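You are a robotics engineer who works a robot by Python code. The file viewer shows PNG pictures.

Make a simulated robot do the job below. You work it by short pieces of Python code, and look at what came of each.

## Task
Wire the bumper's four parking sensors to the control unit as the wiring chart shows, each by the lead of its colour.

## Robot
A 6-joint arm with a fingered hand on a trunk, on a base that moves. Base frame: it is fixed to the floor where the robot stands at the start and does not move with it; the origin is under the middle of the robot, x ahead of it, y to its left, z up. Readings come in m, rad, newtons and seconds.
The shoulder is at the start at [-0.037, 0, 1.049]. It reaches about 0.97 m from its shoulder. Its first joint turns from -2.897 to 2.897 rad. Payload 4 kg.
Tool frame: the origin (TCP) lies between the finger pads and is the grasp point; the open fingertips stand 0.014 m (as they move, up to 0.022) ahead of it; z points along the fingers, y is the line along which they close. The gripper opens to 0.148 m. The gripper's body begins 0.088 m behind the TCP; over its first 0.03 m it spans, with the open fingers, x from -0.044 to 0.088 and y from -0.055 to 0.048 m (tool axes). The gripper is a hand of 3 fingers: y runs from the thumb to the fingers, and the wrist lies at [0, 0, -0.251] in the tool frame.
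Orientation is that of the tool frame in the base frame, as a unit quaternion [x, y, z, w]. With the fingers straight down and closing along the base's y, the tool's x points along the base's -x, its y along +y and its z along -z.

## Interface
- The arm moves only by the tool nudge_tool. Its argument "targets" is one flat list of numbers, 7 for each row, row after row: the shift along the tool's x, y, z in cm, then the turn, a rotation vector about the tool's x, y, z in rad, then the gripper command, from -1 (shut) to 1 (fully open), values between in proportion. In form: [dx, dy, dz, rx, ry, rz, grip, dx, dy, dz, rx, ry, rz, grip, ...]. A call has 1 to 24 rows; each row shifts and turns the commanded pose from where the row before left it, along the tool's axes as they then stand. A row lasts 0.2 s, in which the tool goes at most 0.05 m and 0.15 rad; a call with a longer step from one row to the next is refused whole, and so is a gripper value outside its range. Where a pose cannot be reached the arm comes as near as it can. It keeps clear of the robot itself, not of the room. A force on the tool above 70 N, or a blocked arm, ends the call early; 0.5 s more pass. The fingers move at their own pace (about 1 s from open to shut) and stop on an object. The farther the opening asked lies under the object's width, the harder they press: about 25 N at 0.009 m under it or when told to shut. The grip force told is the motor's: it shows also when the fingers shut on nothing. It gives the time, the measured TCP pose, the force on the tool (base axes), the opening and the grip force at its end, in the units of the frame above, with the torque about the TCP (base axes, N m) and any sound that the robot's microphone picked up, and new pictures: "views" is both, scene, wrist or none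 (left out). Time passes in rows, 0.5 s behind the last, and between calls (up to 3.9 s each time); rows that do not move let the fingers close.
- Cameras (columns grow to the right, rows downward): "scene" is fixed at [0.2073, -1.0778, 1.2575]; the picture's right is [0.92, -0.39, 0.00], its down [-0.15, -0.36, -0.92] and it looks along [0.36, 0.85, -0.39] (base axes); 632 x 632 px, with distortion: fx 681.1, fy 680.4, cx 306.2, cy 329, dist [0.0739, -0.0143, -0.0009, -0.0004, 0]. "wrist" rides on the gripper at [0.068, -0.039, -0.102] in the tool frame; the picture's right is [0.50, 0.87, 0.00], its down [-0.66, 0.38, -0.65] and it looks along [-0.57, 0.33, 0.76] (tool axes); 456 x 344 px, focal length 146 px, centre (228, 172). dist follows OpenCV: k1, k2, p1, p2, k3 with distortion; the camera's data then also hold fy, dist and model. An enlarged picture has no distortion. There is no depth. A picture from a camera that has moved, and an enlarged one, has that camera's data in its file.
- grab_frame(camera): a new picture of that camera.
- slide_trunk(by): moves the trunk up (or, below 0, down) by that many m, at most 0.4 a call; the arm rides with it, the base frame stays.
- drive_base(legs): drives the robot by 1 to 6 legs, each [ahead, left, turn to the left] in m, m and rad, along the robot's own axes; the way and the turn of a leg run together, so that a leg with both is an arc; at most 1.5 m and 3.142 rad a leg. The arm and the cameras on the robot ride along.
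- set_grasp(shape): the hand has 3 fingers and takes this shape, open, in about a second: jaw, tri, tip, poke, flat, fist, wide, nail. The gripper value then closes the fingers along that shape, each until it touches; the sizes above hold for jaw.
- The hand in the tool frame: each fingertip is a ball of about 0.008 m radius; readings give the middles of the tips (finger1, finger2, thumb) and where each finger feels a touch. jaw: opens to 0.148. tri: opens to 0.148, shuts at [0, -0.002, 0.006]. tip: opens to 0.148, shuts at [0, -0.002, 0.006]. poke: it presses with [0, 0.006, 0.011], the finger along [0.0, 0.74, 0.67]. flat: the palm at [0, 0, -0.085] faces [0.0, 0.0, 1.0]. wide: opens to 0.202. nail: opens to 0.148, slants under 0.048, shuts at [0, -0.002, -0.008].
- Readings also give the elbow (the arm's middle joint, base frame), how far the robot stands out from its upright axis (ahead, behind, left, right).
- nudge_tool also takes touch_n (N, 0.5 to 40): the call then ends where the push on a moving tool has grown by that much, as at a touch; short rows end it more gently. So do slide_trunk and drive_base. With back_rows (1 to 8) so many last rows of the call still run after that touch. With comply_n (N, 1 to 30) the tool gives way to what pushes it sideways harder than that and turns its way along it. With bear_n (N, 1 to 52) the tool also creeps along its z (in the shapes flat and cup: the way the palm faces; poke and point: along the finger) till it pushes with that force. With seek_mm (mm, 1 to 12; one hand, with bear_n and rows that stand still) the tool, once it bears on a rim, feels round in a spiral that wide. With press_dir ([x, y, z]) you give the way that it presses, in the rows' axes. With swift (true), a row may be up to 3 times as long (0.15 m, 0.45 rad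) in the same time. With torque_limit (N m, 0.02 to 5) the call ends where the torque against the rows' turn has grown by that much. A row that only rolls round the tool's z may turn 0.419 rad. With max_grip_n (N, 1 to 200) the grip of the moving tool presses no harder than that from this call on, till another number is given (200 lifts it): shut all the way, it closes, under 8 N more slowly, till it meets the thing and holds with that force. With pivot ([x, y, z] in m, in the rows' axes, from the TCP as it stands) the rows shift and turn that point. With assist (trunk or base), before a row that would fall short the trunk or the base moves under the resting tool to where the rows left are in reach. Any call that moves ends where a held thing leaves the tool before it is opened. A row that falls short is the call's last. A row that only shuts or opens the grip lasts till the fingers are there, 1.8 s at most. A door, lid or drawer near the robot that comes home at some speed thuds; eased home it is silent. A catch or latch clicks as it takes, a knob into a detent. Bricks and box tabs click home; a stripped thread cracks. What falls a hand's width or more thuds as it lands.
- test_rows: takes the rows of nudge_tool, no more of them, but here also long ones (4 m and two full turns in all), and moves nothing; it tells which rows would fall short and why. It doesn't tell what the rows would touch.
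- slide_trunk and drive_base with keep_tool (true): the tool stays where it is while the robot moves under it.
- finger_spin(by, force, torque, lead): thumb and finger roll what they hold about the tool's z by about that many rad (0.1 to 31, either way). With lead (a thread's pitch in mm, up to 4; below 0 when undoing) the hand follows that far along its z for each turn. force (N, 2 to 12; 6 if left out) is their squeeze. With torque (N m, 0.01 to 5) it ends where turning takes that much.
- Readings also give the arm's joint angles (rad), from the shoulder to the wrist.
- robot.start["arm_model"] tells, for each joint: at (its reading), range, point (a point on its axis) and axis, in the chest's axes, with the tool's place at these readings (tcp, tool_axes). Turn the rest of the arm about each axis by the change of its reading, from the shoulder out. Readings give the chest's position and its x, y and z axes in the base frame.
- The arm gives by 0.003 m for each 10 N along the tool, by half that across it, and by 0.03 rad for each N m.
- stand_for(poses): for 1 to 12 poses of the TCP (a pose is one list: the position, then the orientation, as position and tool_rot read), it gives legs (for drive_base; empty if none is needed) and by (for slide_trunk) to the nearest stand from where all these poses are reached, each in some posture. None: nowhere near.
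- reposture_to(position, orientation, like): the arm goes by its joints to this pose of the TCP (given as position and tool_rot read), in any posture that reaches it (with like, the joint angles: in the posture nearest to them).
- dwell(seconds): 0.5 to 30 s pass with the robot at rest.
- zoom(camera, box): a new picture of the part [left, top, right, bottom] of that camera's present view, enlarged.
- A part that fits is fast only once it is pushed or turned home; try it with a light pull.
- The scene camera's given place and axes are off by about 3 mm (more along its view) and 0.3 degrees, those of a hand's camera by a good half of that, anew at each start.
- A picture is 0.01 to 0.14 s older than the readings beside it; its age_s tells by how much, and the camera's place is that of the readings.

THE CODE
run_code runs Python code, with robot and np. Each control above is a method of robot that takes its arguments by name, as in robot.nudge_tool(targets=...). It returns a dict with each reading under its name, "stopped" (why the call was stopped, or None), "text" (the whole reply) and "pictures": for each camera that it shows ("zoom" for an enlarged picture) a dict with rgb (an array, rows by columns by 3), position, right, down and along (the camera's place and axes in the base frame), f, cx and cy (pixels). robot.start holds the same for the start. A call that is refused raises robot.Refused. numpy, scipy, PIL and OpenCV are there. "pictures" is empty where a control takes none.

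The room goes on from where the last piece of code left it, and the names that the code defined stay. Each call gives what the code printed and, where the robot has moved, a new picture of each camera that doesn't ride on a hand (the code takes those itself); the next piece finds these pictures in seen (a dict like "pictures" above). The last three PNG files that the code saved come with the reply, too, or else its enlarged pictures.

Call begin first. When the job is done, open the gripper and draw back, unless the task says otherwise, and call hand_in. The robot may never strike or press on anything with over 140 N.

Request:
begin()

```text
The code runs in /workdir/runs/start0.
t: 0.0
position: [0.3434, -0.0438, 1.0732]
tool_rot: [0.0, 1.0, 0.0, -0.001]
wrist_force: [-0.8, 0.6, 0.0]
wrist_torque: [-0.01, -0.01, 0.03]
width: 0.1478
grasp_force: 0.1
shape: jaw
fingertips: [[0.0713, 0.041, 0.0063], [-0.0713, 0.0412, 0.006], [-0.0007, -0.0822, 0.0052]]
joint angles: [0.134, -0.15, 0.0, 1.936, 0.026, 1.176, -1.714]
elbow: [0.012, 0.0036, 1.4227]
trunk travel left (down, up): [-0.2, 0.117]
robot x, y, heading: [0.0008, 0.0021, -0.004]
stands out: [0.425, 0.309, 0.36, 0.26]
chest position: [-0.0671, 0.0, 1.0537]
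chest axes: [[0.9839, 0.0, -0.1789], [0.0, 1.0, 0.0], [0.1789, 0.0, 0.9839]]
at 0 s; pictures: scene
```

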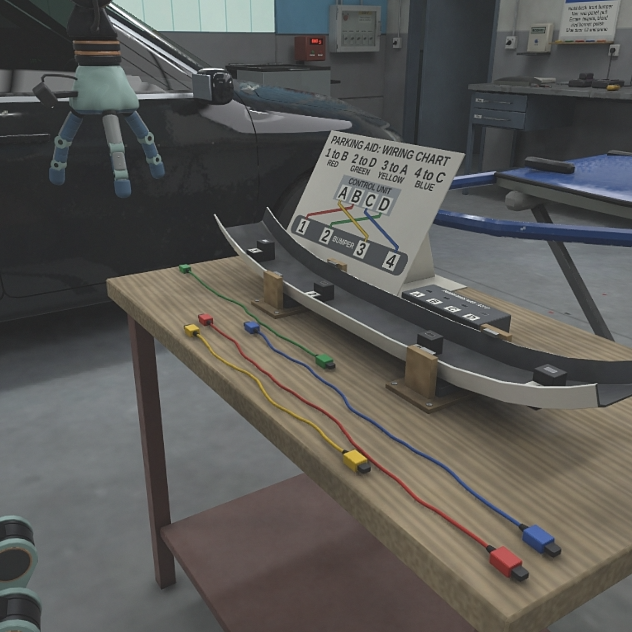

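```python
print(robot.start.keys())
print(robot.start['text'])
print(robot.start['arm_model'])
from PIL import Image
def save(p,name): Image.fromarray(np.asarray(p['rgb']).astype(np.uint8)).save(name)
for i,b in enumerate([[280,120,480,320],[390,250,530,390],[170,220,370,420]]):
    r=robot.zoom(camera='scene',box=b)
    p=r['pictures']['zoom']
    print({k:v for k,v in p.items() if k!='rgb'}, p['rgb'].shape)
    save(p,f'z{i}.png')
```

```text
dict_keys(['stopped', 'text', 't', 'position', 'tool_rot', 'wrist_force', 'wrist_torque', 'width', 'grasp_force', 'shape', 'fingertips', 'joint angles', 'elbow', 'trunk travel left (down, up)', 'robot x, y, heading', 'stands out', 'chest position', 'chest axes', 'pictures', 'arm_model'])
t: 0.0
position: [0.3434, -0.0438, 1.0732]
tool_rot: [0.0, 1.0, 0.0, -0.001]
wrist_force: [-0.8, 0.6, 0.0]
wrist_torque: [-0.01, -0.01, 0.03]
width: 0.1478
grasp_force: 0.1
shape: jaw
fingertips: [[0.0713, 0.041, 0.0063], [-0.0713, 0.0412, 0.006], [-0.0007, -0.0822, 0.0052]]
joint angles: [0.134, -0.15, 0.0, 1.936, 0.026, 1.176, -1.714]
elbow: [0.012, 0.0036, 1.4227]
trunk travel left (down, up): [-0.2, 0.117]
robot x, y, heading: [0.0008, 0.0021, -0.004]
stands out: [0.425, 0.309, 0.36, 0.26]
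chest position: [-0.0671, 0.0, 1.0537]
chest axes: [[0.9839, 0.0, -0.1789], [0.0, 1.0, 0.0], [0.1789, 0.0, 0.9839]]
{'at': [0.13526, -0.1494, 0.0, 1.93592, 0.02601, 1.17705, -1.71391], 'range': [[-2.86234, 2.86234], [-1.46608, 2.05949], [0.0, 0.0], [0.03491, 2.56563], [-2.86234, 2.86234], [-2.00713, 2.00713], [-3.00197, 3.00197]], 'point': [[0.03, 0.0, -0.1675], [0.03, 0.0, 0.0], [0.0134, 0.0023, 0.1111], [0.012, 0.0024, 0.3759], [0.1271, -0.0132, 0.3894], [0.3546, -0.0442, 0.3391], [0.3671, -0.0442, 0.2702]], 'axis': [[0.0, 0.0, -1.0], [0.1348, 0.9909, 0.0], [0.0, 0.0, 0.0], [0.1348, 0.9909, 0.0], [0.9679, -0.1317, -0.214], [0.1403, 0.9898, 0.0254], [0.1789, -0.0001, -0.9839]], 'slides': [False, False, False, False, False, False, False], 'tcp': [0.3994, -0.0442, 0.0924], 'tool_axes': [[-0.9839, 0.0, -0.1789], [0.0, 1.0, -0.0001], [0.1789, -0.0001, -0.9839]]}
{'position': array([ 0.2073, -1.0778,  1.2575]), 'right': array([ 0.9191, -0.3939,  0.    ]), 'down': array([-0.1543, -0.3601, -0.9201]), 'along': array([ 0.3624,  0.8457, -0.3918]), 'f': 2161.1, 'cx': 83.0, 'cy': 659.4, 'age_s': 0.098} (632, 632, 3)
{'position': array([ 0.2073, -1.0778,  1.2575]), 'right': array([ 0.9191, -0.3939,  0.    ]), 'down': array([-0.1543, -0.3601, -0.9201]), 'along': array([ 0.3624,  0.8457, -0.3918]), 'f': 3076.9, 'cx': -374.9, 'cy': 356.3, 'age_s': 0.098} (632, 632, 3)
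{'position': array([ 0.2073, -1.0778,  1.2575]), 'right': array([ 0.9191, -0.3939,  0.    ]), 'down': array([-0.1543, -0.3601, -0.9201]), 'along': array([ 0.3624,  0.8457, -0.3918]), 'f': 2154.0, 'cx': 429.9, 'cy': 344.1, 'age_s': 0.098} (632, 632, 3)
at 0 s; pictures: z0.png, z1.png, z2.png
```

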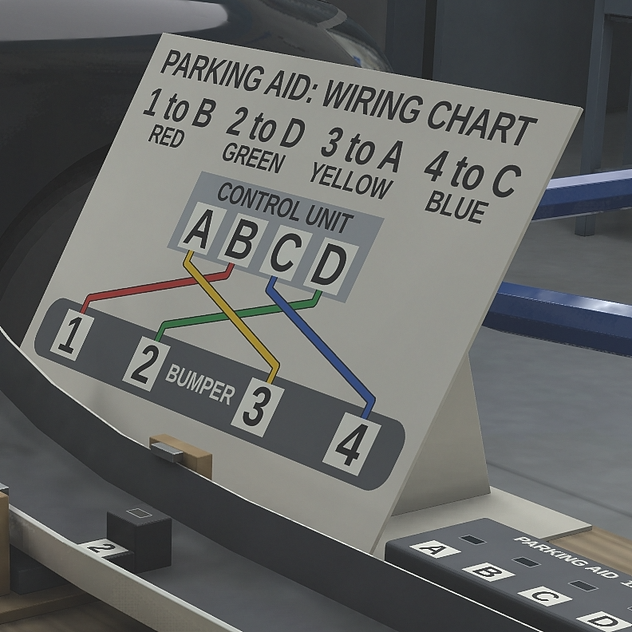

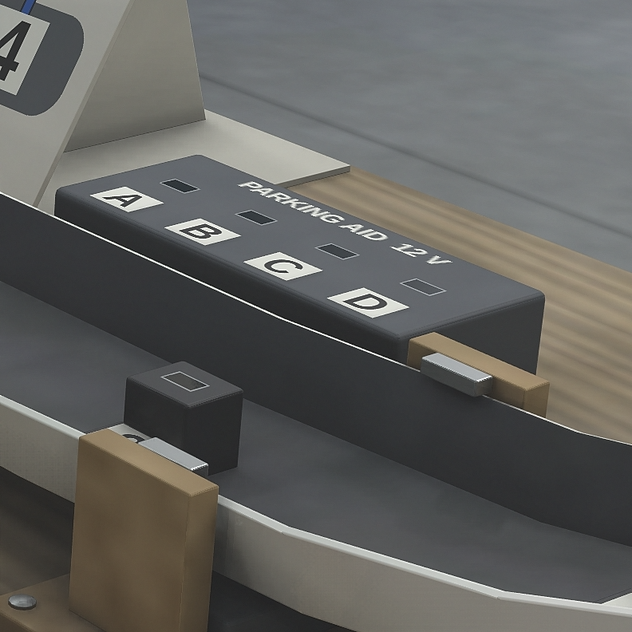

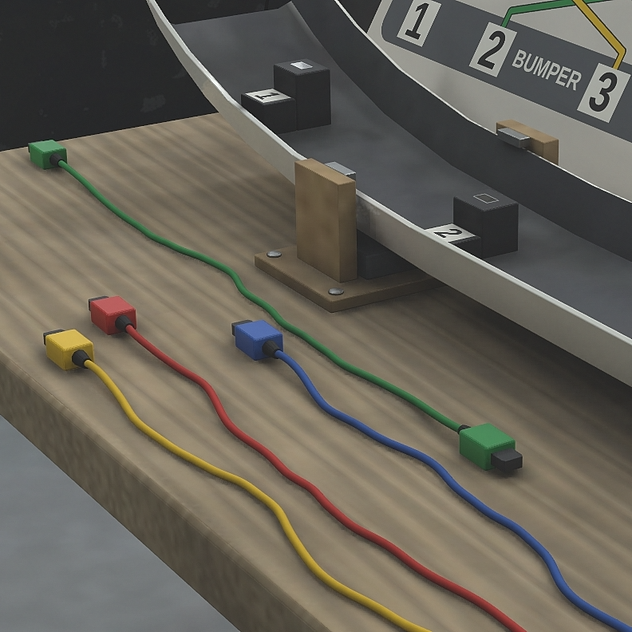

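```python
for i,b in enumerate([[470,500,590,620],[500,330,620,450]]):
    r=robot.zoom(camera='scene',box=b)
    p=r['pictures']['zoom']
    save(p,f'z{i}.png')
r=robot.grab_frame(camera='wrist')
p=r['pictures']['wrist']
print({k:v for k,v in p.items() if k!='rgb'}, p['rgb'].shape)
Image.fromarray(p['rgb']).resize((912,688),Image.LANCZOS).save('w.png')
print(r['text'])
print({k:v for k,v in seen['scene'].items() if k!='rgb'}) if 'seen' in globals() and 'scene' in seen else print({k:v for k,v in robot.start['pictures']['scene'].items() if k!='rgb'})
```

```text
{'position': array([ 0.2742, -0.0822,  1.1751]), 'right': array([-0.5001,  0.8659, -0.0024]), 'down': array([0.6548, 0.38  , 0.6533]), 'along': array([ 0.5666,  0.3252, -0.7571]), 'f': 145.5, 'cx': 228.0, 'cy': 172.0, 'age_s': 0.056} (344, 456, 3)
taken
{'position': array([ 0.2073, -1.0778,  1.2575]), 'right': array([ 0.9191, -0.3939,  0.    ]), 'down': array([-0.1543, -0.3601, -0.9201]), 'along': array([ 0.3624,  0.8457, -0.3918]), 'f': 681.1, 'cx': 306.2, 'cy': 329.0, 'fy': 680.4, 'dist': array([ 0.0739, -0.0143, -0.0009, -0.0004,  0.    ]), 'model': 'radial', 'age_s': 0.098}
at 0 s; pictures: z0.png, z1.png, w.png
```

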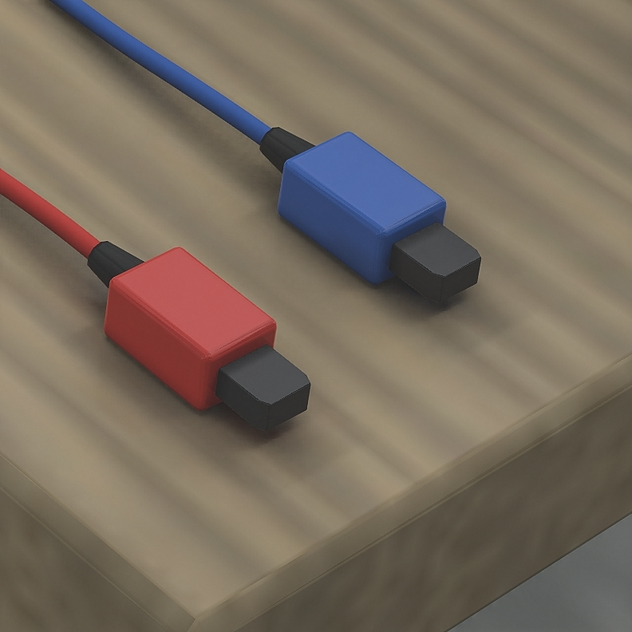

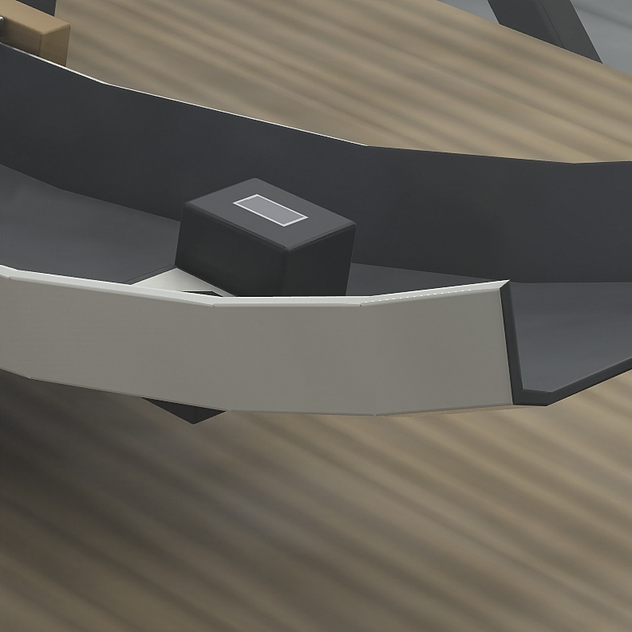

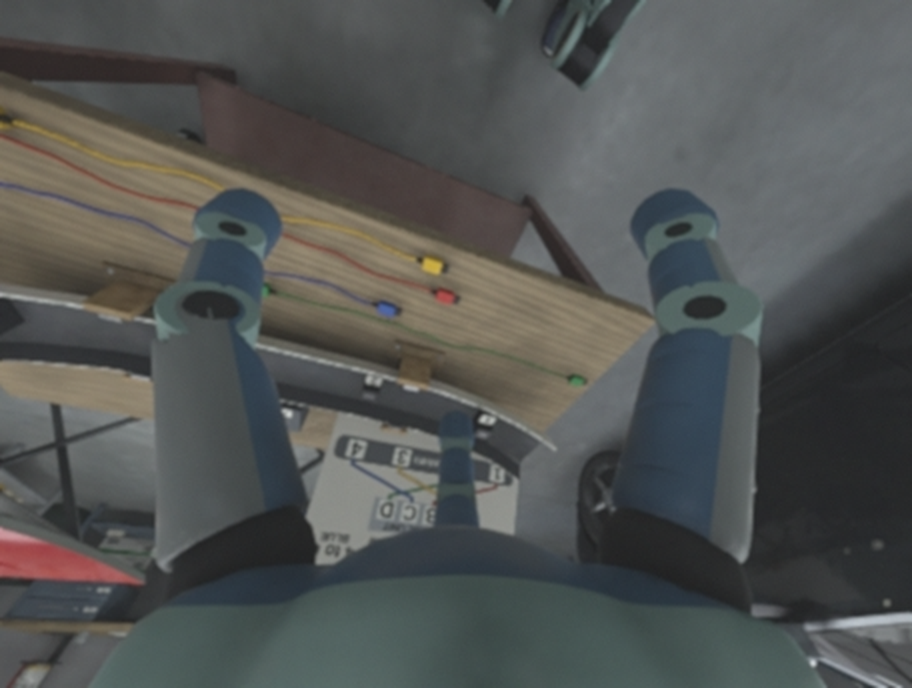

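```python
import cv2
from scipy.spatial.transform import Rotation as Rot
np.set_printoptions(precision=4,suppress=True,linewidth=160)
SC=robot.start['pictures']['scene']
W0=p
def ray(p,u,v):
    if 'dist' in p:
        K=np.array([[p['f'],0,p['cx']],[0,p.get('fy',p['f']),p['cy']],[0,0,1]])
        x,y=cv2.undistortPoints(np.array([[[u,v]]],float),K,np.array(p['dist']))[0,0]
    else:
        x=(u-p['cx'])/p['f']; y=(v-p['cy'])/p['f']
    d=x*np.array(p['right'])+y*np.array(p['down'])+np.array(p['along'])
    return np.array(p['position']),d/np.linalg.norm(d)
def proj(p,X):
    X=np.array(X,float)-p['position']
    c=np.array([X@p['right'],X@p['down'],X@p['along']])
    x,y=c[0]/c[2],c[1]/c[2]
    if 'dist' in p:
        k1,k2,p1,p2,k3=p['dist']; r2=x*x+y*y; s=1+k1*r2+k2*r2*r2+k3*r2**3
        x,y=x*s+2*p1*x*y+p2*(r2+2*x*x), y*s+p1*(r2+2*y*y)+2*p2*x*y
    return np.array([p['f']*x+p['cx'],p.get('fy',p['f'])*y+p['cy']])
def tri(obs):
    A=np.zeros((3,3));b=np.zeros(3);rs=[]
    for p,u,v in obs:
        o,d=ray(p,u,v);M=np.eye(3)-np.outer(d,d);A+=M;b+=M@o;rs.append((o,M))
    X=np.linalg.solve(A,b)
    return X,np.array([np.linalg.norm(M@(X-o)) for o,M in rs])
def onz(p,u,v,z):
    o,d=ray(p,u,v);return o+d*(z-o[2])/d[2]
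for n,s,w in [('yel',(191.5,328.5),(433,266)),('red',(205.5,319.5),(445,297)),('blue',(251.5,327),(386,309)),('green',(185,268.5),(576,380)),('s1',(265.5,240.5),(484,432)),('s2',(324,283),(371,394))]:
    print(n,*tri([(SC,*s),(W0,w[0]/2,w[1]/2)]))
r=robot.zoom(camera='wrist',box=[170,110,270,210]);save(r['pictures']['zoom'],'z0.png')
print({k:v for k,v in r['pictures']['zoom'].items() if k!='rgb'}, r['pictures']['zoom']['rgb'].shape)
```

```text
yel [ 0.4473 -0.0204  0.8035] [0.0013 0.0013]
red [0.4831 0.0183 0.8003] [0.0003 0.0003]
blue [ 0.5455 -0.0504  0.8024] [0.0001 0.0001]
green [0.5218 0.3251 0.7974] [0.0012 0.0012]
s1 [0.6628 0.2005 0.8751] [0.0029 0.0029]
s2 [ 0.6981 -0.0117  0.847 ] [0.0022 0.0022]
{'position': array([ 0.2742, -0.0822,  1.1751]), 'right': array([-0.5001,  0.8659, -0.0024]), 'down': array([0.6548, 0.38  , 0.6533]), 'along': array([ 0.5666,  0.3252, -0.7571]), 'f': 500.5, 'cx': 255.5, 'cy': 213.3, 'age_s': 0.056} (344, 456, 3)
at 0 s; pictures: z0.png
```

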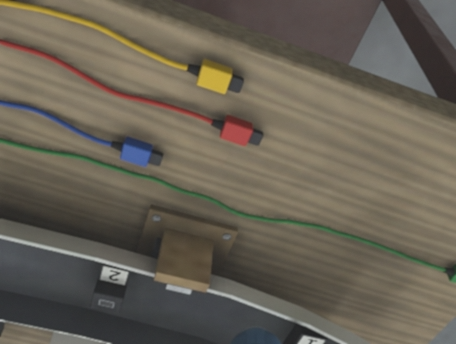

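```python
for n,s in [('yel2',(356,460)),('red2',(505,561)),('blue2',(538,538)),('green2',(324,360))]:
    print(n,onz(SC,*s,0.801))
for n,s in [('tableFL',(106,280)),('tableFR',(507,617)),('tableback',(632,341)),('tableL',(240,256))]:
    print(n,onz(SC,*s,0.792))
for n,s,z in [('s3',(431,334.5),0.847),('s4',(551,369),0.875),('A',(429.5,291),0.84),('B',(446,298),0.84),('C',(464.5,305.5),0.84),('D',(483.5,313.5),0.84),('chartTL',(332,131),1.03),('chartTR',(465,154),1.03)]:
    print(n,onz(SC,*s,z))
print(robot.start['text'])
print([m for m in dir(robot) if not m.startswith('_')])
```

```text
yel2 [ 0.5283 -0.4773  0.801 ]
red2 [ 0.5816 -0.6803  0.801 ]
blue2 [ 0.6321 -0.6666  0.801 ]
green2 [ 0.6066 -0.2158  0.801 ]
tableFL [0.3574 0.3304 0.792 ]
tableFR [ 0.5465 -0.7285  0.792 ]
tableback [ 1.1119 -0.3318  0.792 ]
tableL [0.6672 0.3864 0.792 ]
s3 [ 0.7514 -0.2853  0.847 ]
s4 [ 0.7918 -0.4903  0.875 ]
A [ 0.8655 -0.1037  0.84  ]
B [ 0.8722 -0.1458  0.84  ]
C [ 0.8802 -0.1889  0.84  ]
D [ 0.8871 -0.2318  0.84  ]
chartTL [1.0054 0.6118 1.03  ]
chartTR [1.0955 0.1462 1.03  ]
t: 0.0
position: [0.3434, -0.0438, 1.0732]
tool_rot: [0.0, 1.0, 0.0, -0.001]
wrist_force: [-0.8, 0.6, 0.0]
wrist_torque: [-0.01, -0.01, 0.03]
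width: 0.1478
grasp_force: 0.1
shape: jaw
fingertips: [[0.0713, 0.041, 0.0063], [-0.0713, 0.0412, 0.006], [-0.0007, -0.0822, 0.0052]]
joint angles: [0.134, -0.15, 0.0, 1.936, 0.026, 1.176, -1.714]
elbow: [0.012, 0.0036, 1.4227]
trunk travel left (down, up): [-0.2, 0.117]
robot x, y, heading: [0.0008, 0.0021, -0.004]
stands out: [0.425, 0.309, 0.36, 0.26]
chest position: [-0.0671, 0.0, 1.0537]
chest axes: [[0.9839, 0.0, -0.1789], [0.0, 1.0, 0.0], [0.1789, 0.0, 0.9839]]
['Refused', 'start']
at 0 s; pictures: none, as the robot has not moved
```

```python
def still(g,n=1): return [0,0,0,0,0,0,g]*n
for sh in ['jaw','tri','tip','nail']:
    r=robot.set_grasp(shape=sh)
    for g in [0,-0.4,-0.6,-0.75,-0.9,-1]:
        r=robot.nudge_tool(targets=still(g))
        print(sh,g,r['width'],r['grasp_force'],r['fingertips'],r['t'])
        if g==-0.75 and sh in('jaw','tip','nail'):
            z=robot.zoom(camera='scene',box=[10,30,190,210]);save(z['pictures']['zoom'],f'h_{sh}.png')
print(r['text'])
```

```text
jaw 0 0.0737 0.1 [[0.039, 0.0221, 0.0055], [-0.0391, 0.0223, 0.0059], [0.0008, -0.0447, 0.0056]] 3.0
jaw -0.4 0.0402 0.1 [[0.0213, 0.0126, 0.0046], [-0.0213, 0.0129, 0.0048], [0.0, -0.0287, 0.0051]] 4.1
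jaw -0.6 0.0284 0.0 [[0.0192, 0.0109, 0.006], [-0.0182, 0.0109, 0.006], [-0.0002, -0.0213, 0.006]] 5.0
jaw -0.75 0.0178 0.1 [[0.0066, 0.0043, 0.0011], [-0.0062, 0.0026, 0.0009], [0.0001, -0.0099, 0.0017]] 5.9
jaw -0.9 0.0083 0.0 [[0.0101, 0.0055, 0.0056], [-0.0095, 0.0061, 0.0063], [-0.0006, -0.0108, 0.0062]] 7.2
jaw -1 0.0 25.2 [[0.0049, 0.0028, 0.0062], [-0.0045, 0.003, 0.0057], [0.0, -0.0057, 0.0065]] 8.1
tri 0 0.0733 0.1 [[0.0379, 0.0217, 0.0058], [-0.038, 0.023, 0.0061], [-0.0002, -0.0447, 0.0058]] 10.9
tri -0.4 0.0429 0.0 [[0.0228, 0.0137, 0.005], [-0.0246, 0.0145, 0.0056], [0.0003, -0.0278, 0.0064]] 11.9
tri -0.6 0.0273 0.1 [[0.0199, 0.0114, 0.0059], [-0.0192, 0.011, 0.0057], [0.0002, -0.022, 0.0068]] 13.0
tri -0.75 0.0193 0.0 [[0.014, 0.0076, 0.0049], [-0.0131, 0.008, 0.0035], [-0.0002, -0.0157, 0.0052]] 13.8
tri -0.9 0.0095 0.1 [[0.0075, 0.004, 0.0033], [-0.0068, 0.0041, 0.0035], [-0.0007, -0.009, 0.004]] 14.7
tri -1 0.0 25.0 [[0.0058, 0.004, 0.0057], [-0.0051, 0.0045, 0.0063], [-0.0001, -0.0053, 0.006]] 15.6
tip 0 0.0737 0.0 [[0.0377, 0.0216, 0.0059], [-0.0383, 0.0216, 0.0063], [0.0002, -0.045, 0.0056]] 18.5
tip -0.4 0.0442 0.1 [[0.0247, 0.0148, 0.0057], [-0.0251, 0.0147, 0.0067], [0.0002, -0.03, 0.0065]] 19.7
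tip -0.6 0.0292 0.0 [[0.0187, 0.0115, 0.006], [-0.019, 0.0118, 0.0058], [-0.0003, -0.0228, 0.006]] 20.8
tip -0.75 0.0186 0.1 [[0.0071, 0.0046, 0.0024], [-0.0064, 0.0037, 0.0014], [-0.0002, -0.0114, 0.0017]] 21.7
tip -0.9 0.0074 0.1 [[0.0097, 0.0057, 0.0059], [-0.0081, 0.0067, 0.0061], [-0.0001, -0.0121, 0.0055]] 22.6
tip -1 0.0 25.1 [[0.0057, 0.0033, 0.0054], [-0.0048, 0.0024, 0.0058], [-0.0004, -0.0056, 0.0046]] 23.5
nail 0 0.073 0.1 [[0.0385, 0.0215, 0.006], [-0.0391, 0.0217, 0.0061], [0.0003, -0.0445, 0.0055]] 26.5
nail -0.4 0.0458 0.0 [[0.0246, 0.0141, -0.0075], [-0.0249, 0.0141, -0.0088], [0.0, -0.0296, -0.0077]] 28.0
nail -0.6 0.029 0.2 [[0.0177, 0.01, -0.0094], [-0.0188, 0.0118, -0.0089], [-0.0008, -0.0234, -0.0077]] 29.2
nail -0.75 0.018 0.1 [[0.0112, 0.0072, -0.0097], [-0.0118, 0.0078, -0.01], [0.0004, -0.0159, -0.0098]] 30.1
nail -0.9 0.0081 0.0 [[0.0071, 0.0031, -0.0105], [-0.0066, 0.0038, -0.0107], [-0.0003, -0.01, -0.0108]] 31.0
nail -1 0.0001 25.4 [[0.005, 0.0033, -0.0089], [-0.0067, 0.0028, -0.009], [0.0005, -0.0066, -0.0092]] 31.9
t: 31.9
position: [0.3433, -0.0438, 1.0732]
tool_rot: [0.0, 1.0, 0.0, -0.001]
wrist_force: [0.4, 0.4, 1.4]
mean force: [0.0, 0.07, -0.19]
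wrist_torque: [-0.01, -0.01, -0.01]
width: 0.0001
grasp_force: 25.4
shape: nail
fingertips: [[0.005, 0.0033, -0.0089], [-0.0067, 0.0028, -0.009], [0.0005, -0.0066, -0.0092]]
joint angles: [0.134, -0.15, 0.0, 1.936, 0.026, 1.176, -1.714]
elbow: [0.012, 0.0036, 1.4227]
joints allow a turn about the tool's z of: [4.712, -1.222]
trunk travel left (down, up): [-0.2, 0.117]
robot x, y, heading: [0.0008, 0.0021, -0.004]
stands out: [0.401, 0.309, 0.36, 0.26]
chest position: [-0.0671, 0.0, 1.0537]
chest axes: [[0.9839, 0.0, -0.1789], [0.0, 1.0, 0.0], [0.1789, 0.0, 0.9839]]
at 32 s; pictures: scene, h_jaw.png, h_tip.png, h_nail.png
```

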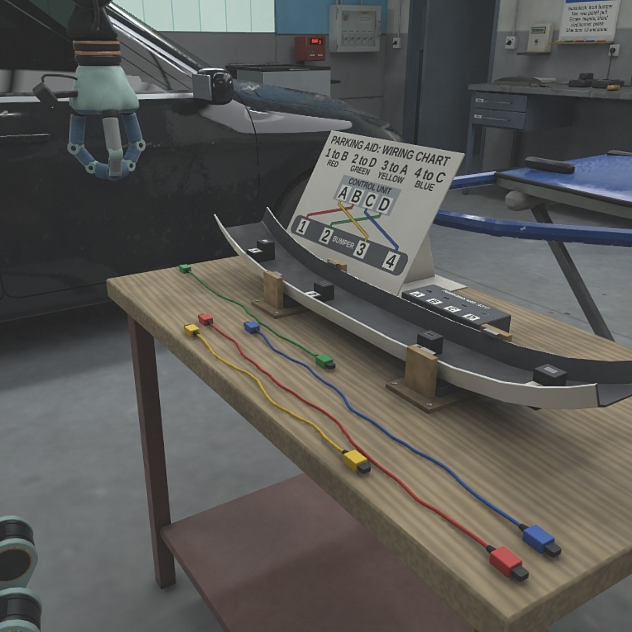

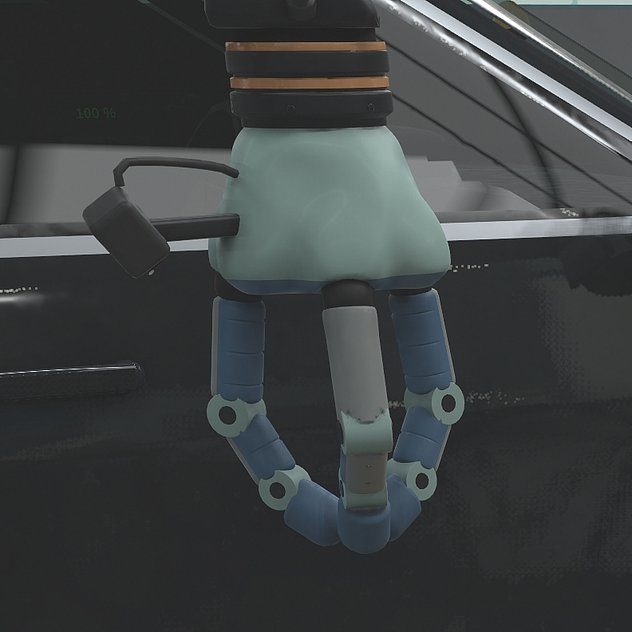

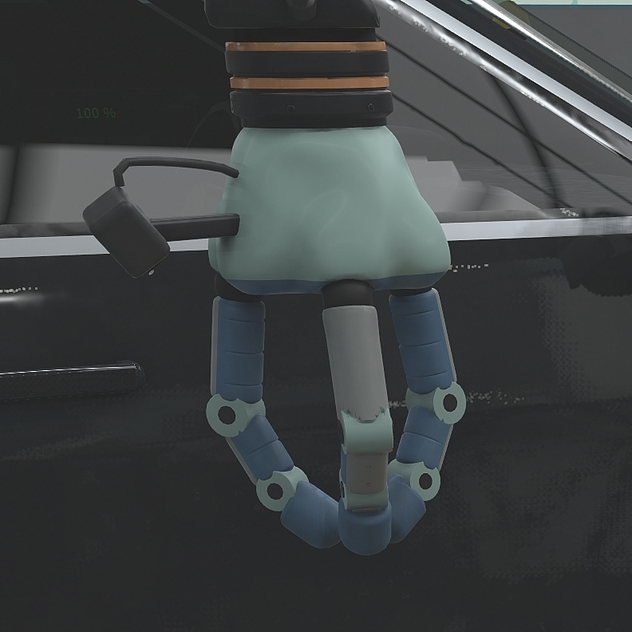

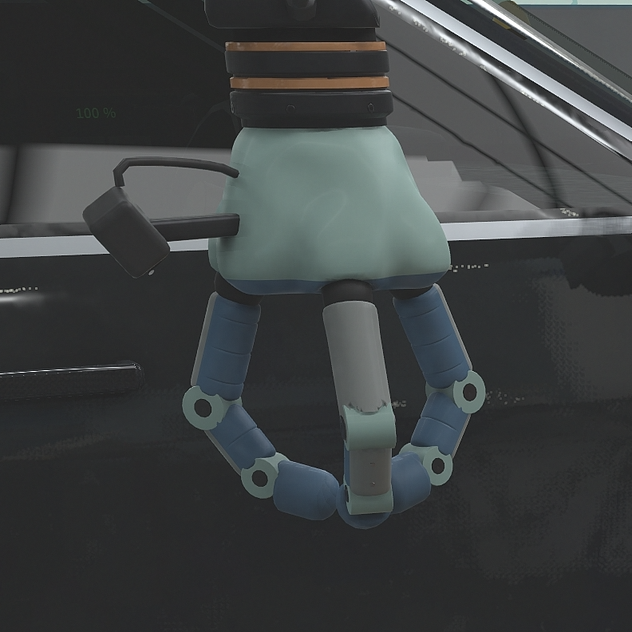

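```python
TH=np.radians(10.1)
U=np.array([np.cos(TH),np.sin(TH),0]);V=np.array([-np.sin(TH),np.cos(TH),0]);Z=np.array([0,0,1.])
def T(u,v,z): return u*U+v*V+z*Z
def uv(X): X=np.array(X); return np.array([X@U,X@V,X[2]])
S={'r':r,'g':1.0}
def upd(r):
    if 'position' in r: S['r']=r
    return r
def pose():
    r=S['r'];return np.array(r['position']),Rot.from_quat(r['tool_rot'])
def brief(r=None):
    r=r or S['r']
    print('t',r['t'],'uvz',uv(r['position']),'F',r['wrist_force'],'mean',r.get('mean force'),'T',r['wrist_torque'],'w',r['width'],'gf',r['grasp_force'],'stop',r['stopped'],'q',r['joint angles'])
    known=('t:','position','tool_rot','wrist_','width','grasp_force','shape','fingertips','joint','elbow','trunk travel','robot x','stands out','chest','mean force')
    for l in r['text'].split('\n'):
        if not l.startswith(known): print('   >',l)
def mkrows(P,R,g,p0=None,R0=None,step=0.03,astep=0.1,n=None):
    if p0 is None: p0,R0=pose()
    P=np.array(P,float);dR=(R0.inv()*R).as_rotvec()
    if n is None: n=max(1,int(np.ceil(max(np.linalg.norm(P-p0)/step,np.linalg.norm(dR)/astep))))
    rows=[]
    for i in range(n):
        Ri=R0*Rot.from_rotvec(dR*i/n)
        rows.append(list(Ri.inv().apply((P-p0)/n)*100)+list(dR/n)+[g])
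    return rows
def flat(rows): return [float(x) for r in rows for x in r]
def go(P=None,R=None,g=None,step=0.03,astep=0.1,n=None,quiet=False,**kw):
    p0,R0=pose()
    if P is None:P=p0
    if R is None:R=R0
    if g is None:g=S['g']
    S['g']=g
    rows=mkrows(P,R,g,step=step,astep=astep,n=n)
    for i in range(0,len(rows),24):
        r=upd(robot.nudge_tool(targets=flat(rows[i:i+24]),**kw))
        if r['stopped']: break
    p1,R1=pose()
    if not quiet or r['stopped']:
        brief(r);print('   err mm',(p1-P)*1000,'deg',np.degrees((R1*R.inv()).magnitude()).round(2))
    return r
def test(P,R,p0=None,R0=None):
    rows=mkrows(P,R,S['g'],p0,R0,n=12)
    return robot.test_rows(targets=flat(rows))['text']
def ori(z,y):
    z=np.array(z,float);z/=np.linalg.norm(z);y=np.array(y,float);y-=z*(y@z);y/=np.linalg.norm(y)
    return Rot.from_matrix(np.c_[np.cross(y,z),y,z])
def Rins(t,h=U):
    t=np.radians(t);return ori(-np.cos(t)*Z+np.sin(t)*h,h)
def Rpick(n,a):
    a=np.radians(a);return ori(np.sin(a)*n-np.cos(a)*Z,-n)
def ps(P,R): return [float(x) for x in list(P)+list(R.as_quat())]
r=upd(robot.set_grasp(shape='jaw'))
for nm,L in [('B0',[ps([0.872,-0.146,0.86],Rins(0))]),('B20',[ps([0.872,-0.146,0.86],Rins(20))]),('B35',[ps([0.872,-0.146,0.86],Rins(35))]),
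  ('B20flip',[ps([0.872,-0.146,0.86],Rins(-20,-U))]),
  ('s1',[ps([0.663,0.2,0.89],Rins(0))]),('s4',[ps([0.79,-0.49,0.89],Rins(0))]),
  ('pickY1',[ps([0.447,-0.02,0.81],Rpick(V,55))]),('pickR2',[ps([0.58,-0.68,0.81],Rpick(-V,55))])]:
    print(nm,robot.stand_for(poses=L)['text'])
```

```text
B0 legs: [[0.3, -0.15, 0.0]]
by: 0.1
B20 legs: [[0.3, 0.0, 0.0]]
by: 0.0
B35 legs: [[0.225, 0.0, 0.0]]
by: 0.0
B20flip legs: [[0.3, 0.0, 0.0]]
by: 0.0
s1 legs: [[0.15, 0.075, 0.0]]
by: 0.0
s4 legs: [[0.3, -0.3, 0.0]]
by: 0.0
pickY1 legs: []
by: 0.0
pickR2 legs: [[0.15, -0.15, 0.0]]
by: 0.0
at 33 s; pictures: scene
```

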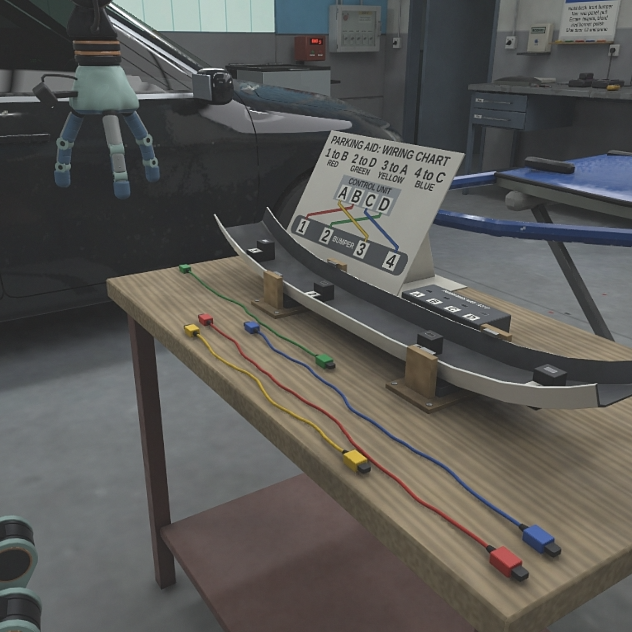

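```python
def wr(name=None,scale=2):
    p=robot.grab_frame(camera='wrist')['pictures']['wrist']
    if name: Image.fromarray(p['rgb']).resize((456*scale,344*scale),Image.LANCZOS).save(name)
    return p
def zm(cam,box,name=None,scale=1):
    p=robot.zoom(camera=cam,box=[int(round(b)) for b in box])['pictures']['zoom']
    if name:
        h,w=p['rgb'].shape[:2]
        Image.fromarray(p['rgb']).resize((w*scale,h*scale),Image.LANCZOS).save(name)
    return p
print(uv(onz(W0,585/2,85/2,0.03)),uv(onz(W0,500/2,12/2,0.03)))
P0,R0=pose()
go(P0+[0.03,0,0],Rot.from_rotvec([0,0,-1.2])*R0,g=1)
go(None,Rot.from_rotvec([0,0.5,0])*pose()[1])
W1=wr('w.png')
print(S['r']['text'])
```

```text
[0.1109 0.2187 0.03  ] [ 0.0665 -0.0779  0.03  ]
t 35.7 uvz [ 0.36   -0.1076  1.0739] F [-0.2, 0.1, -0.1] mean None T [0.04, 0.0, 0.02] w 0.1475 gf 0.1 stop None q [0.126, -0.077, 0.0, 1.848, 0.028, 1.187, -0.506]
   err mm [0.  1.  0.7] deg 0.44
t 37.2 uvz [ 0.3593 -0.1084  1.0738] F [-1.2, -0.6, -0.6] mean None T [0.0, -0.02, -0.01] w 0.1475 gf 0.1 stop None q [0.093, 0.258, 0.0, 1.47, -0.028, 1.731, -0.463]
   err mm [-0.6 -0.9 -0.1] deg 0.4
t: 37.2
position: [0.3727, -0.0437, 1.0738]
tool_rot: [0.548, 0.799, -0.139, -0.204]
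wrist_force: [-1.2, -0.6, -0.6]
wrist_torque: [0.0, -0.02, -0.01]
width: 0.1475
grasp_force: 0.1
shape: jaw
fingertips: [[0.0709, 0.0405, 0.0058], [-0.0718, 0.0405, 0.0059], [-0.0001, -0.0822, 0.0054]]
joint angles: [0.093, 0.258, 0.0, 1.47, -0.028, 1.731, -0.463]
elbow: [0.155, -0.0116, 1.3721]
joints allow a turn about the tool's z of: [3.316, -2.443]
trunk travel left (down, up): [-0.2, 0.117]
robot x, y, heading: [0.0008, 0.0021, -0.004]
stands out: [0.548, 0.309, 0.36, 0.26]
chest position: [-0.0671, 0.0, 1.0537]
chest axes: [[0.9839, 0.0, -0.1788], [0.0, 1.0, 0.0], [0.1788, 0.0, 0.9839]]
at 37 s; pictures: scene, w.png
```

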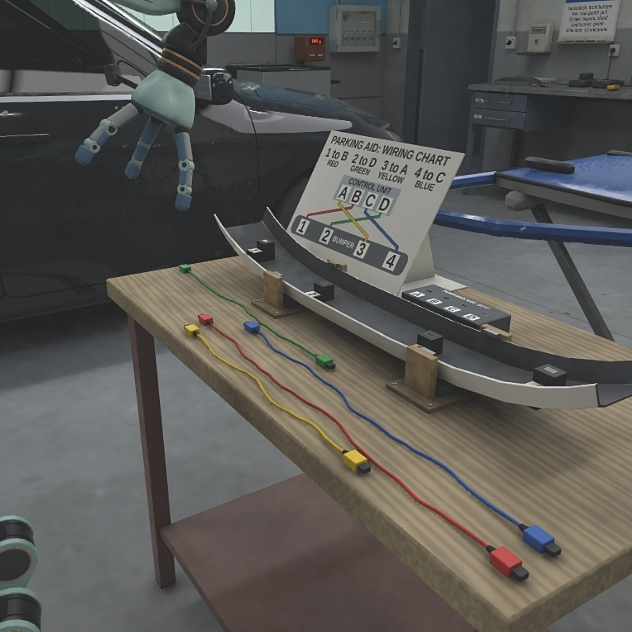

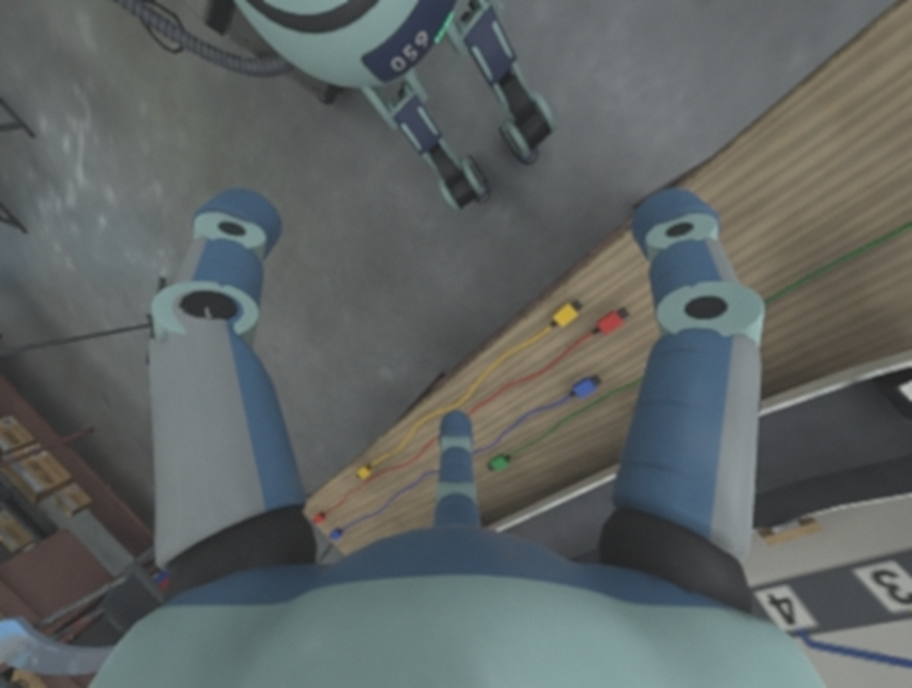

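```python
print('kneeL',tri([(W0,580/2,65/2),(W1,535/2,130/2),(SC,12,535)]))
print('kneeR',tri([(W1,465/2,190/2),(SC,15,607)]))
print('shelf corner',tri([(W0,527/2,207/2),(SC,161,529)]))
for n,s,w,w1 in [('yel',(191.5,328.5),(433,266),(565,316)),('red',(205.5,319.5),(445,297),(609,323)),('blue',(251.5,327),(386,309),(583,388))]:
    X,e=tri([(SC,*s),(W0,w[0]/2,w[1]/2),(W1,w1[0]/2,w1[1]/2)]);print(n,uv(X),e)
for n,s,w1 in [('yel2',(356,460),(364,472)),('red2',(505,561),(320,518)),('blue2',(538,538),(336,533)),('green2',(324,360),(498,463))]:
    X,e=tri([(SC,*s),(W1,w1[0]/2,w1[1]/2)]);print(n,uv(X),e)
go(None,R0,g=1)
go(P0+[-0.15,0,0.0],R0)
print(S['r']['text'])
```

```text
kneeL (array([0.1152, 0.1073, 0.3852]), array([0.0027, 0.0016, 0.0039]))
kneeR (array([ 0.1147, -0.0931,  0.3931]), array([0.0023, 0.0023]))
shelf corner (array([0.4024, 0.246 , 0.197 ]), array([0.003, 0.003]))
yel [ 0.4364 -0.0991  0.8039] [0.0014 0.0014 0.0005]
red [ 0.4782 -0.0672  0.8006] [0.0006 0.0004 0.0006]
blue [ 0.5281 -0.1453  0.8024] [0.0001 0.0002 0.0002]
yel2 [ 0.4318 -0.5672  0.8047] [0.001 0.001]
red2 [ 0.45  -0.774  0.804] [0.0003 0.0003]
blue2 [ 0.4996 -0.77    0.8044] [0.0015 0.0015]
green2 [ 0.5543 -0.3256  0.8048] [0.0003 0.0003]
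t 40.1 uvz [ 0.3583 -0.1082  1.0747] F [0.7, 0.8, 0.3] mean None T [-0.01, 0.0, 0.0] w 0.1475 gf 0.0 stop None q [0.126, -0.075, 0.0, 1.848, 0.026, 1.189, -1.707]
   err mm [-1.   0.   0.9] deg 0.41
t 41.8 uvz [ 0.1842 -0.0749  1.0742] F [-0.5, 0.0, 0.5] mean None T [0.0, -0.02, 0.0] w 0.1475 gf 0.0 stop None q [0.23, -0.545, 0.0, 2.304, 0.044, 1.215, -1.813]
   err mm [1.2 2.4 1. ] deg 0.47
t: 41.8
position: [0.1945, -0.0414, 1.0742]
tool_rot: [0.0, 1.0, 0.001, -0.005]
wrist_force: [-0.5, 0.0, 0.5]
wrist_torque: [0.0, -0.02, 0.0]
width: 0.1475
grasp_force: 0.0
shape: jaw
fingertips: [[0.0709, 0.0405, 0.0058], [-0.0718, 0.0405, 0.0059], [-0.0001, -0.0822, 0.0054]]
joint angles: [0.23, -0.545, 0.0, 2.304, 0.044, 1.215, -1.813]
elbow: [-0.1295, 0.0377, 1.4088]
joints allow a turn about the tool's z of: [4.712, -1.047]
trunk travel left (down, up): [-0.2, 0.117]
robot x, y, heading: [0.0008, 0.0021, -0.004]
stands out: [0.277, 0.309, 0.36, 0.26]
chest position: [-0.0671, 0.0, 1.0537]
chest axes: [[0.9839, 0.0, -0.1789], [0.0, 1.0, 0.0], [0.1789, 0.0, 0.9839]]
at 42 s; pictures: scene
```

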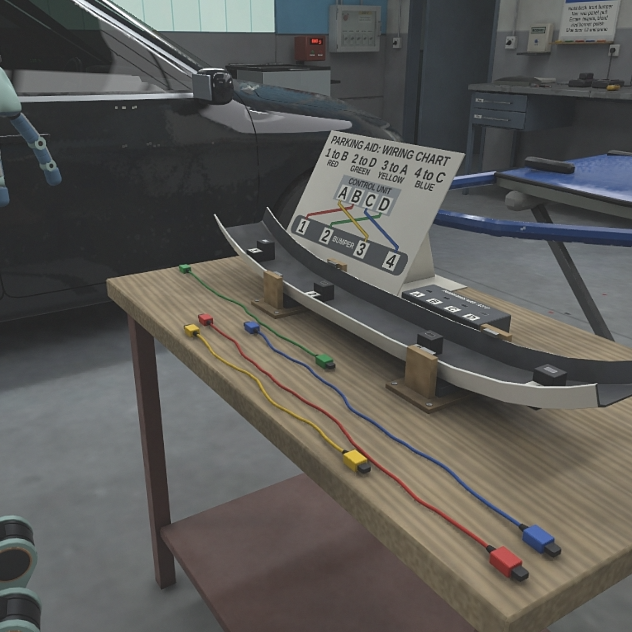

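```python
def base(): return np.array(S['r']['robot x, y, heading'])
def drive(u,v,h=TH,**kw):
    x,y,h0=base();d=T(u,v,0)[:2]-[x,y]
    c,s=np.cos(h0),np.sin(h0)
    legs=[]
    if abs(h-h0)>0.02:
        legs.append([0,0,float(h-h0)]);c,s=np.cos(h),np.sin(h)
    legs.append([float(c*d[0]+s*d[1]),float(-s*d[0]+c*d[1]),0])
    r=upd(robot.drive_base(legs=legs,**kw));brief(r);b=base();print('base',uv([b[0],b[1],0])[:2],np.degrees(b[2]))
    return r
go(P0+[0,0,0.0],R0,quiet=True)
drive(0.2,-0.25)
W2=wr('w.png')
```

```text
t 47.0 uvz [ 0.5467 -0.3116  1.0712] F [0.7, -0.3, -1.1] mean None T [-0.01, -0.03, 0.02] w 0.1475 gf 0.0 stop None q [0.143, -0.134, 0.0, 1.925, 0.03, 1.176, -1.717]
base [ 0.1984 -0.2642] 9.453803619658583
at 47 s; pictures: scene, w.png
```

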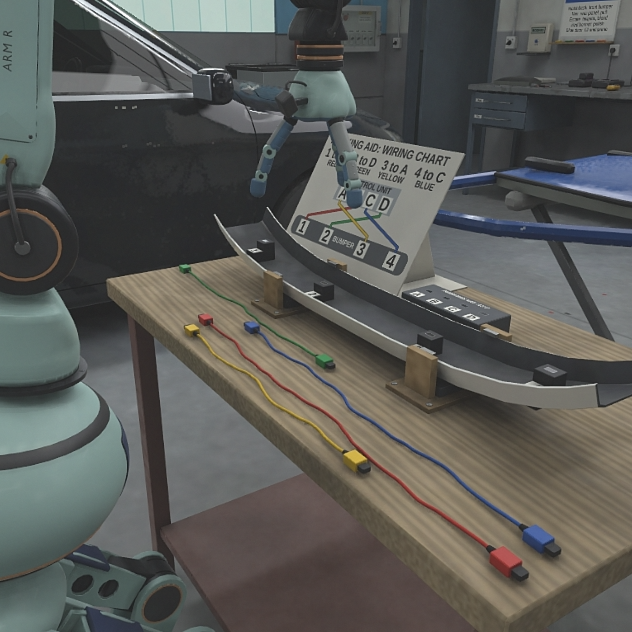

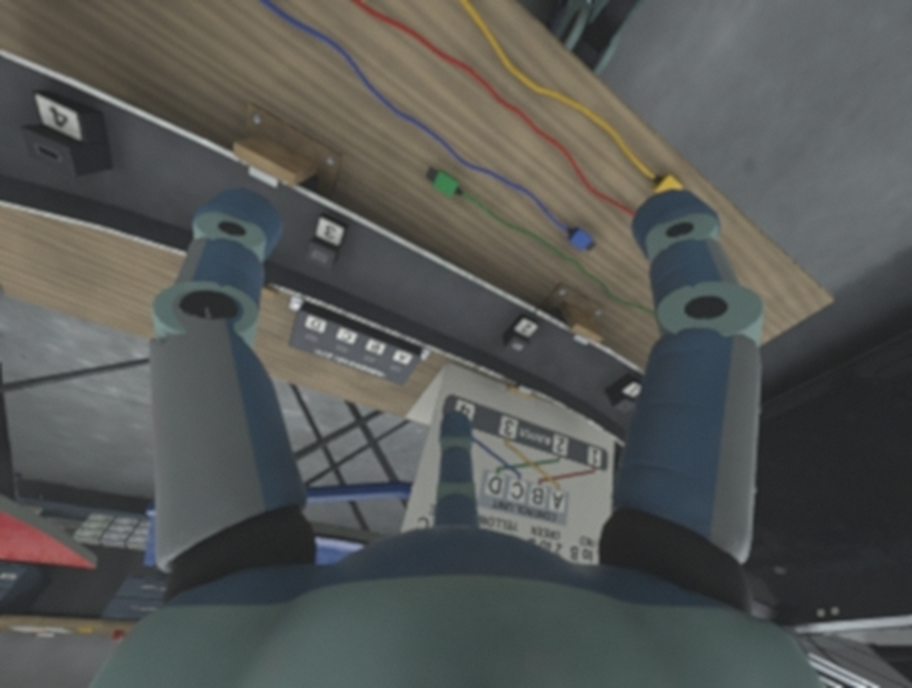

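```python
def zat(cam,X,half,name=None,scale=1,ref=None):
    if cam=='scene': c=proj(SC,X);box=[c[0]-half,c[1]-half,c[0]+half,c[1]+half];lim=(632,632)
    else:
        c=proj(ref or wr(),X);box=[c[0]-half*456/344,c[1]-half,c[0]+half*456/344,c[1]+half];lim=(456,344)
    box=np.array(box)
    for a in (0,1):
        if box[a]<0: box[[a,a+2]]-=box[a]
        if box[a+2]>lim[a]: box[[a,a+2]]-=box[a+2]-lim[a]
    return zm(cam,box,name,scale)
go(T(0.74,-0.33,1.0),Rins(15),g=1)
W3=wr('w.png')
Zc1=zat('wrist',T(0.83,-0.32,0.84),50,'z0.png',2)
Zs31=zat('wrist',T(0.69,-0.412,0.847),30,'z1.png',2)
```

```text
t 50.7 uvz [ 0.7398 -0.3305  1.002 ] F [0.1, 0.3, -0.5] mean None T [0.02, -0.01, -0.02] w 0.1475 gf 0.1 stop None q [0.134, 0.258, 0.0, 1.62, 0.082, 0.826, -0.192]
   err mm [-0.1034 -0.4853  2.    ] deg 0.18
at 51 s; pictures: scene, w.png, z0.png, z1.png
```

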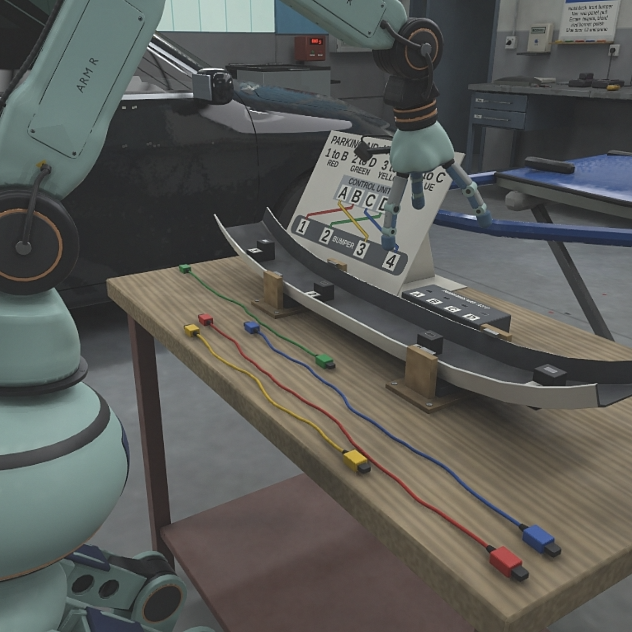

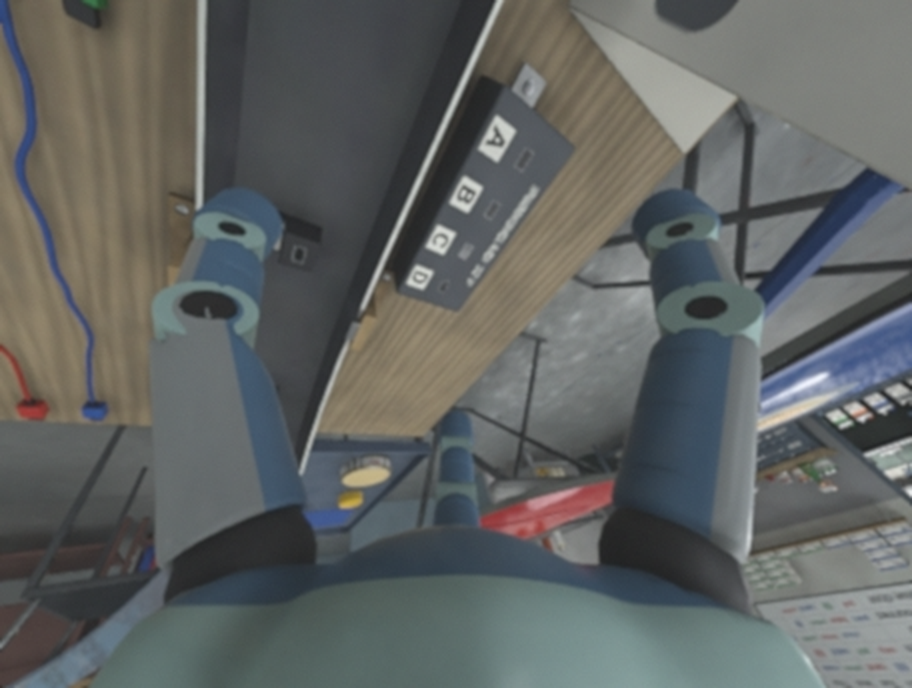

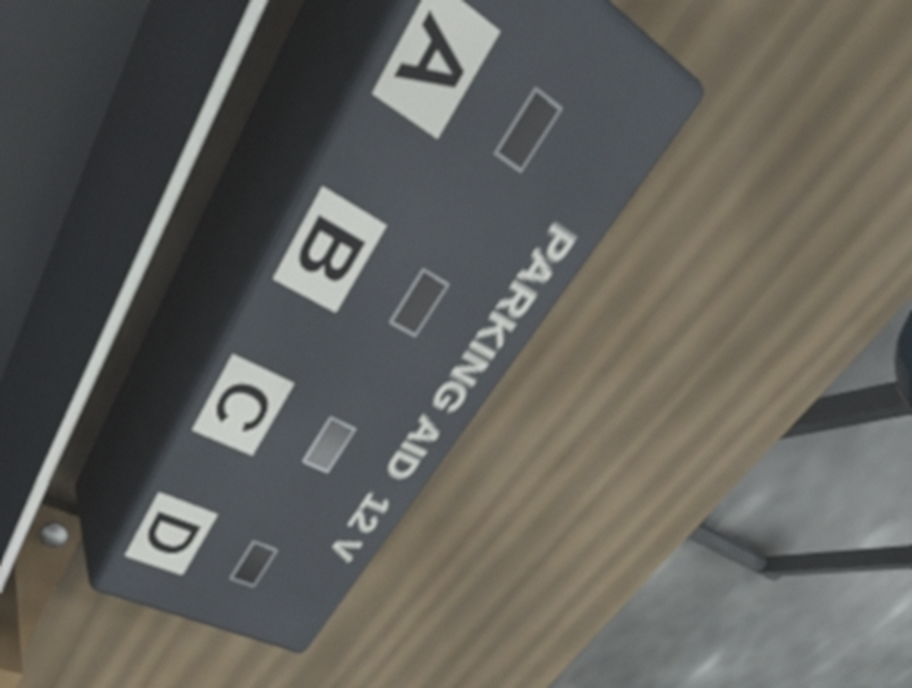

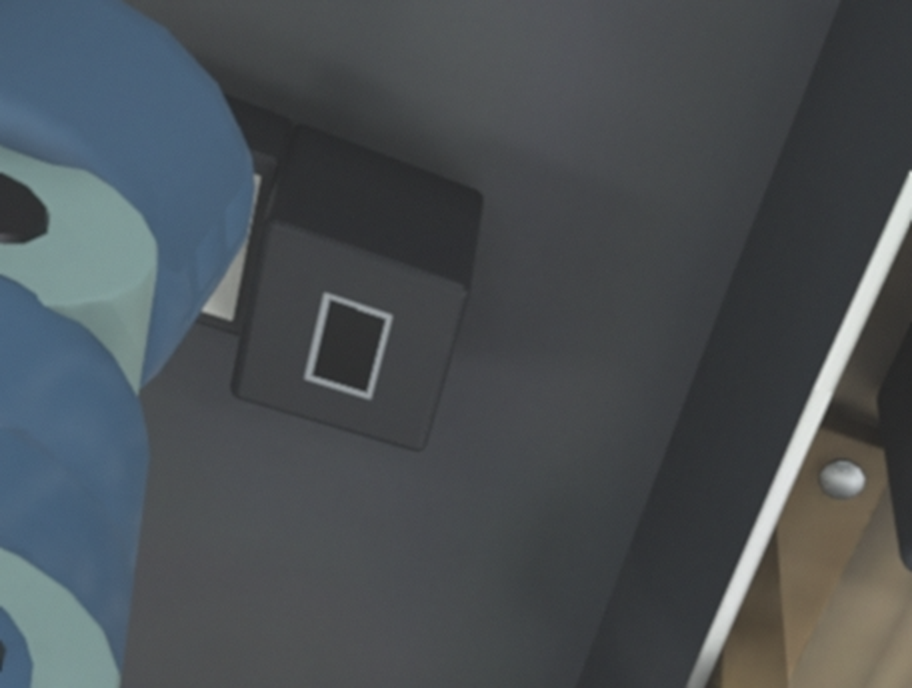

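```python
Sc=zm('scene',[400,255,505,360],'s0.png')
Ss3=zm('scene',[380,285,485,390])
go(T(0.76,-0.47,1.0),Rins(10),g=1)
W4=wr()
Zc2=zat('wrist',T(0.83,-0.32,0.84),60,'z0.png',2)
Zs42=zat('wrist',T(0.69,-0.62,0.875),30,'z1.png',2)
Zs32=zat('wrist',T(0.69,-0.412,0.847),30)
```

```text
t 52.2 uvz [ 0.7594 -0.4696  0.9992] F [-1.0, -0.1, -0.5] mean None T [0.0, 0.01, -0.01] w 0.1475 gf 0.1 stop None q [0.38, 0.466, 0.0, 1.286, 0.154, 1.063, -0.442]
   err mm [-0.6448  0.3378 -0.8   ] deg 0.21
at 52 s; pictures: scene, s0.png, z0.png, z1.png
```

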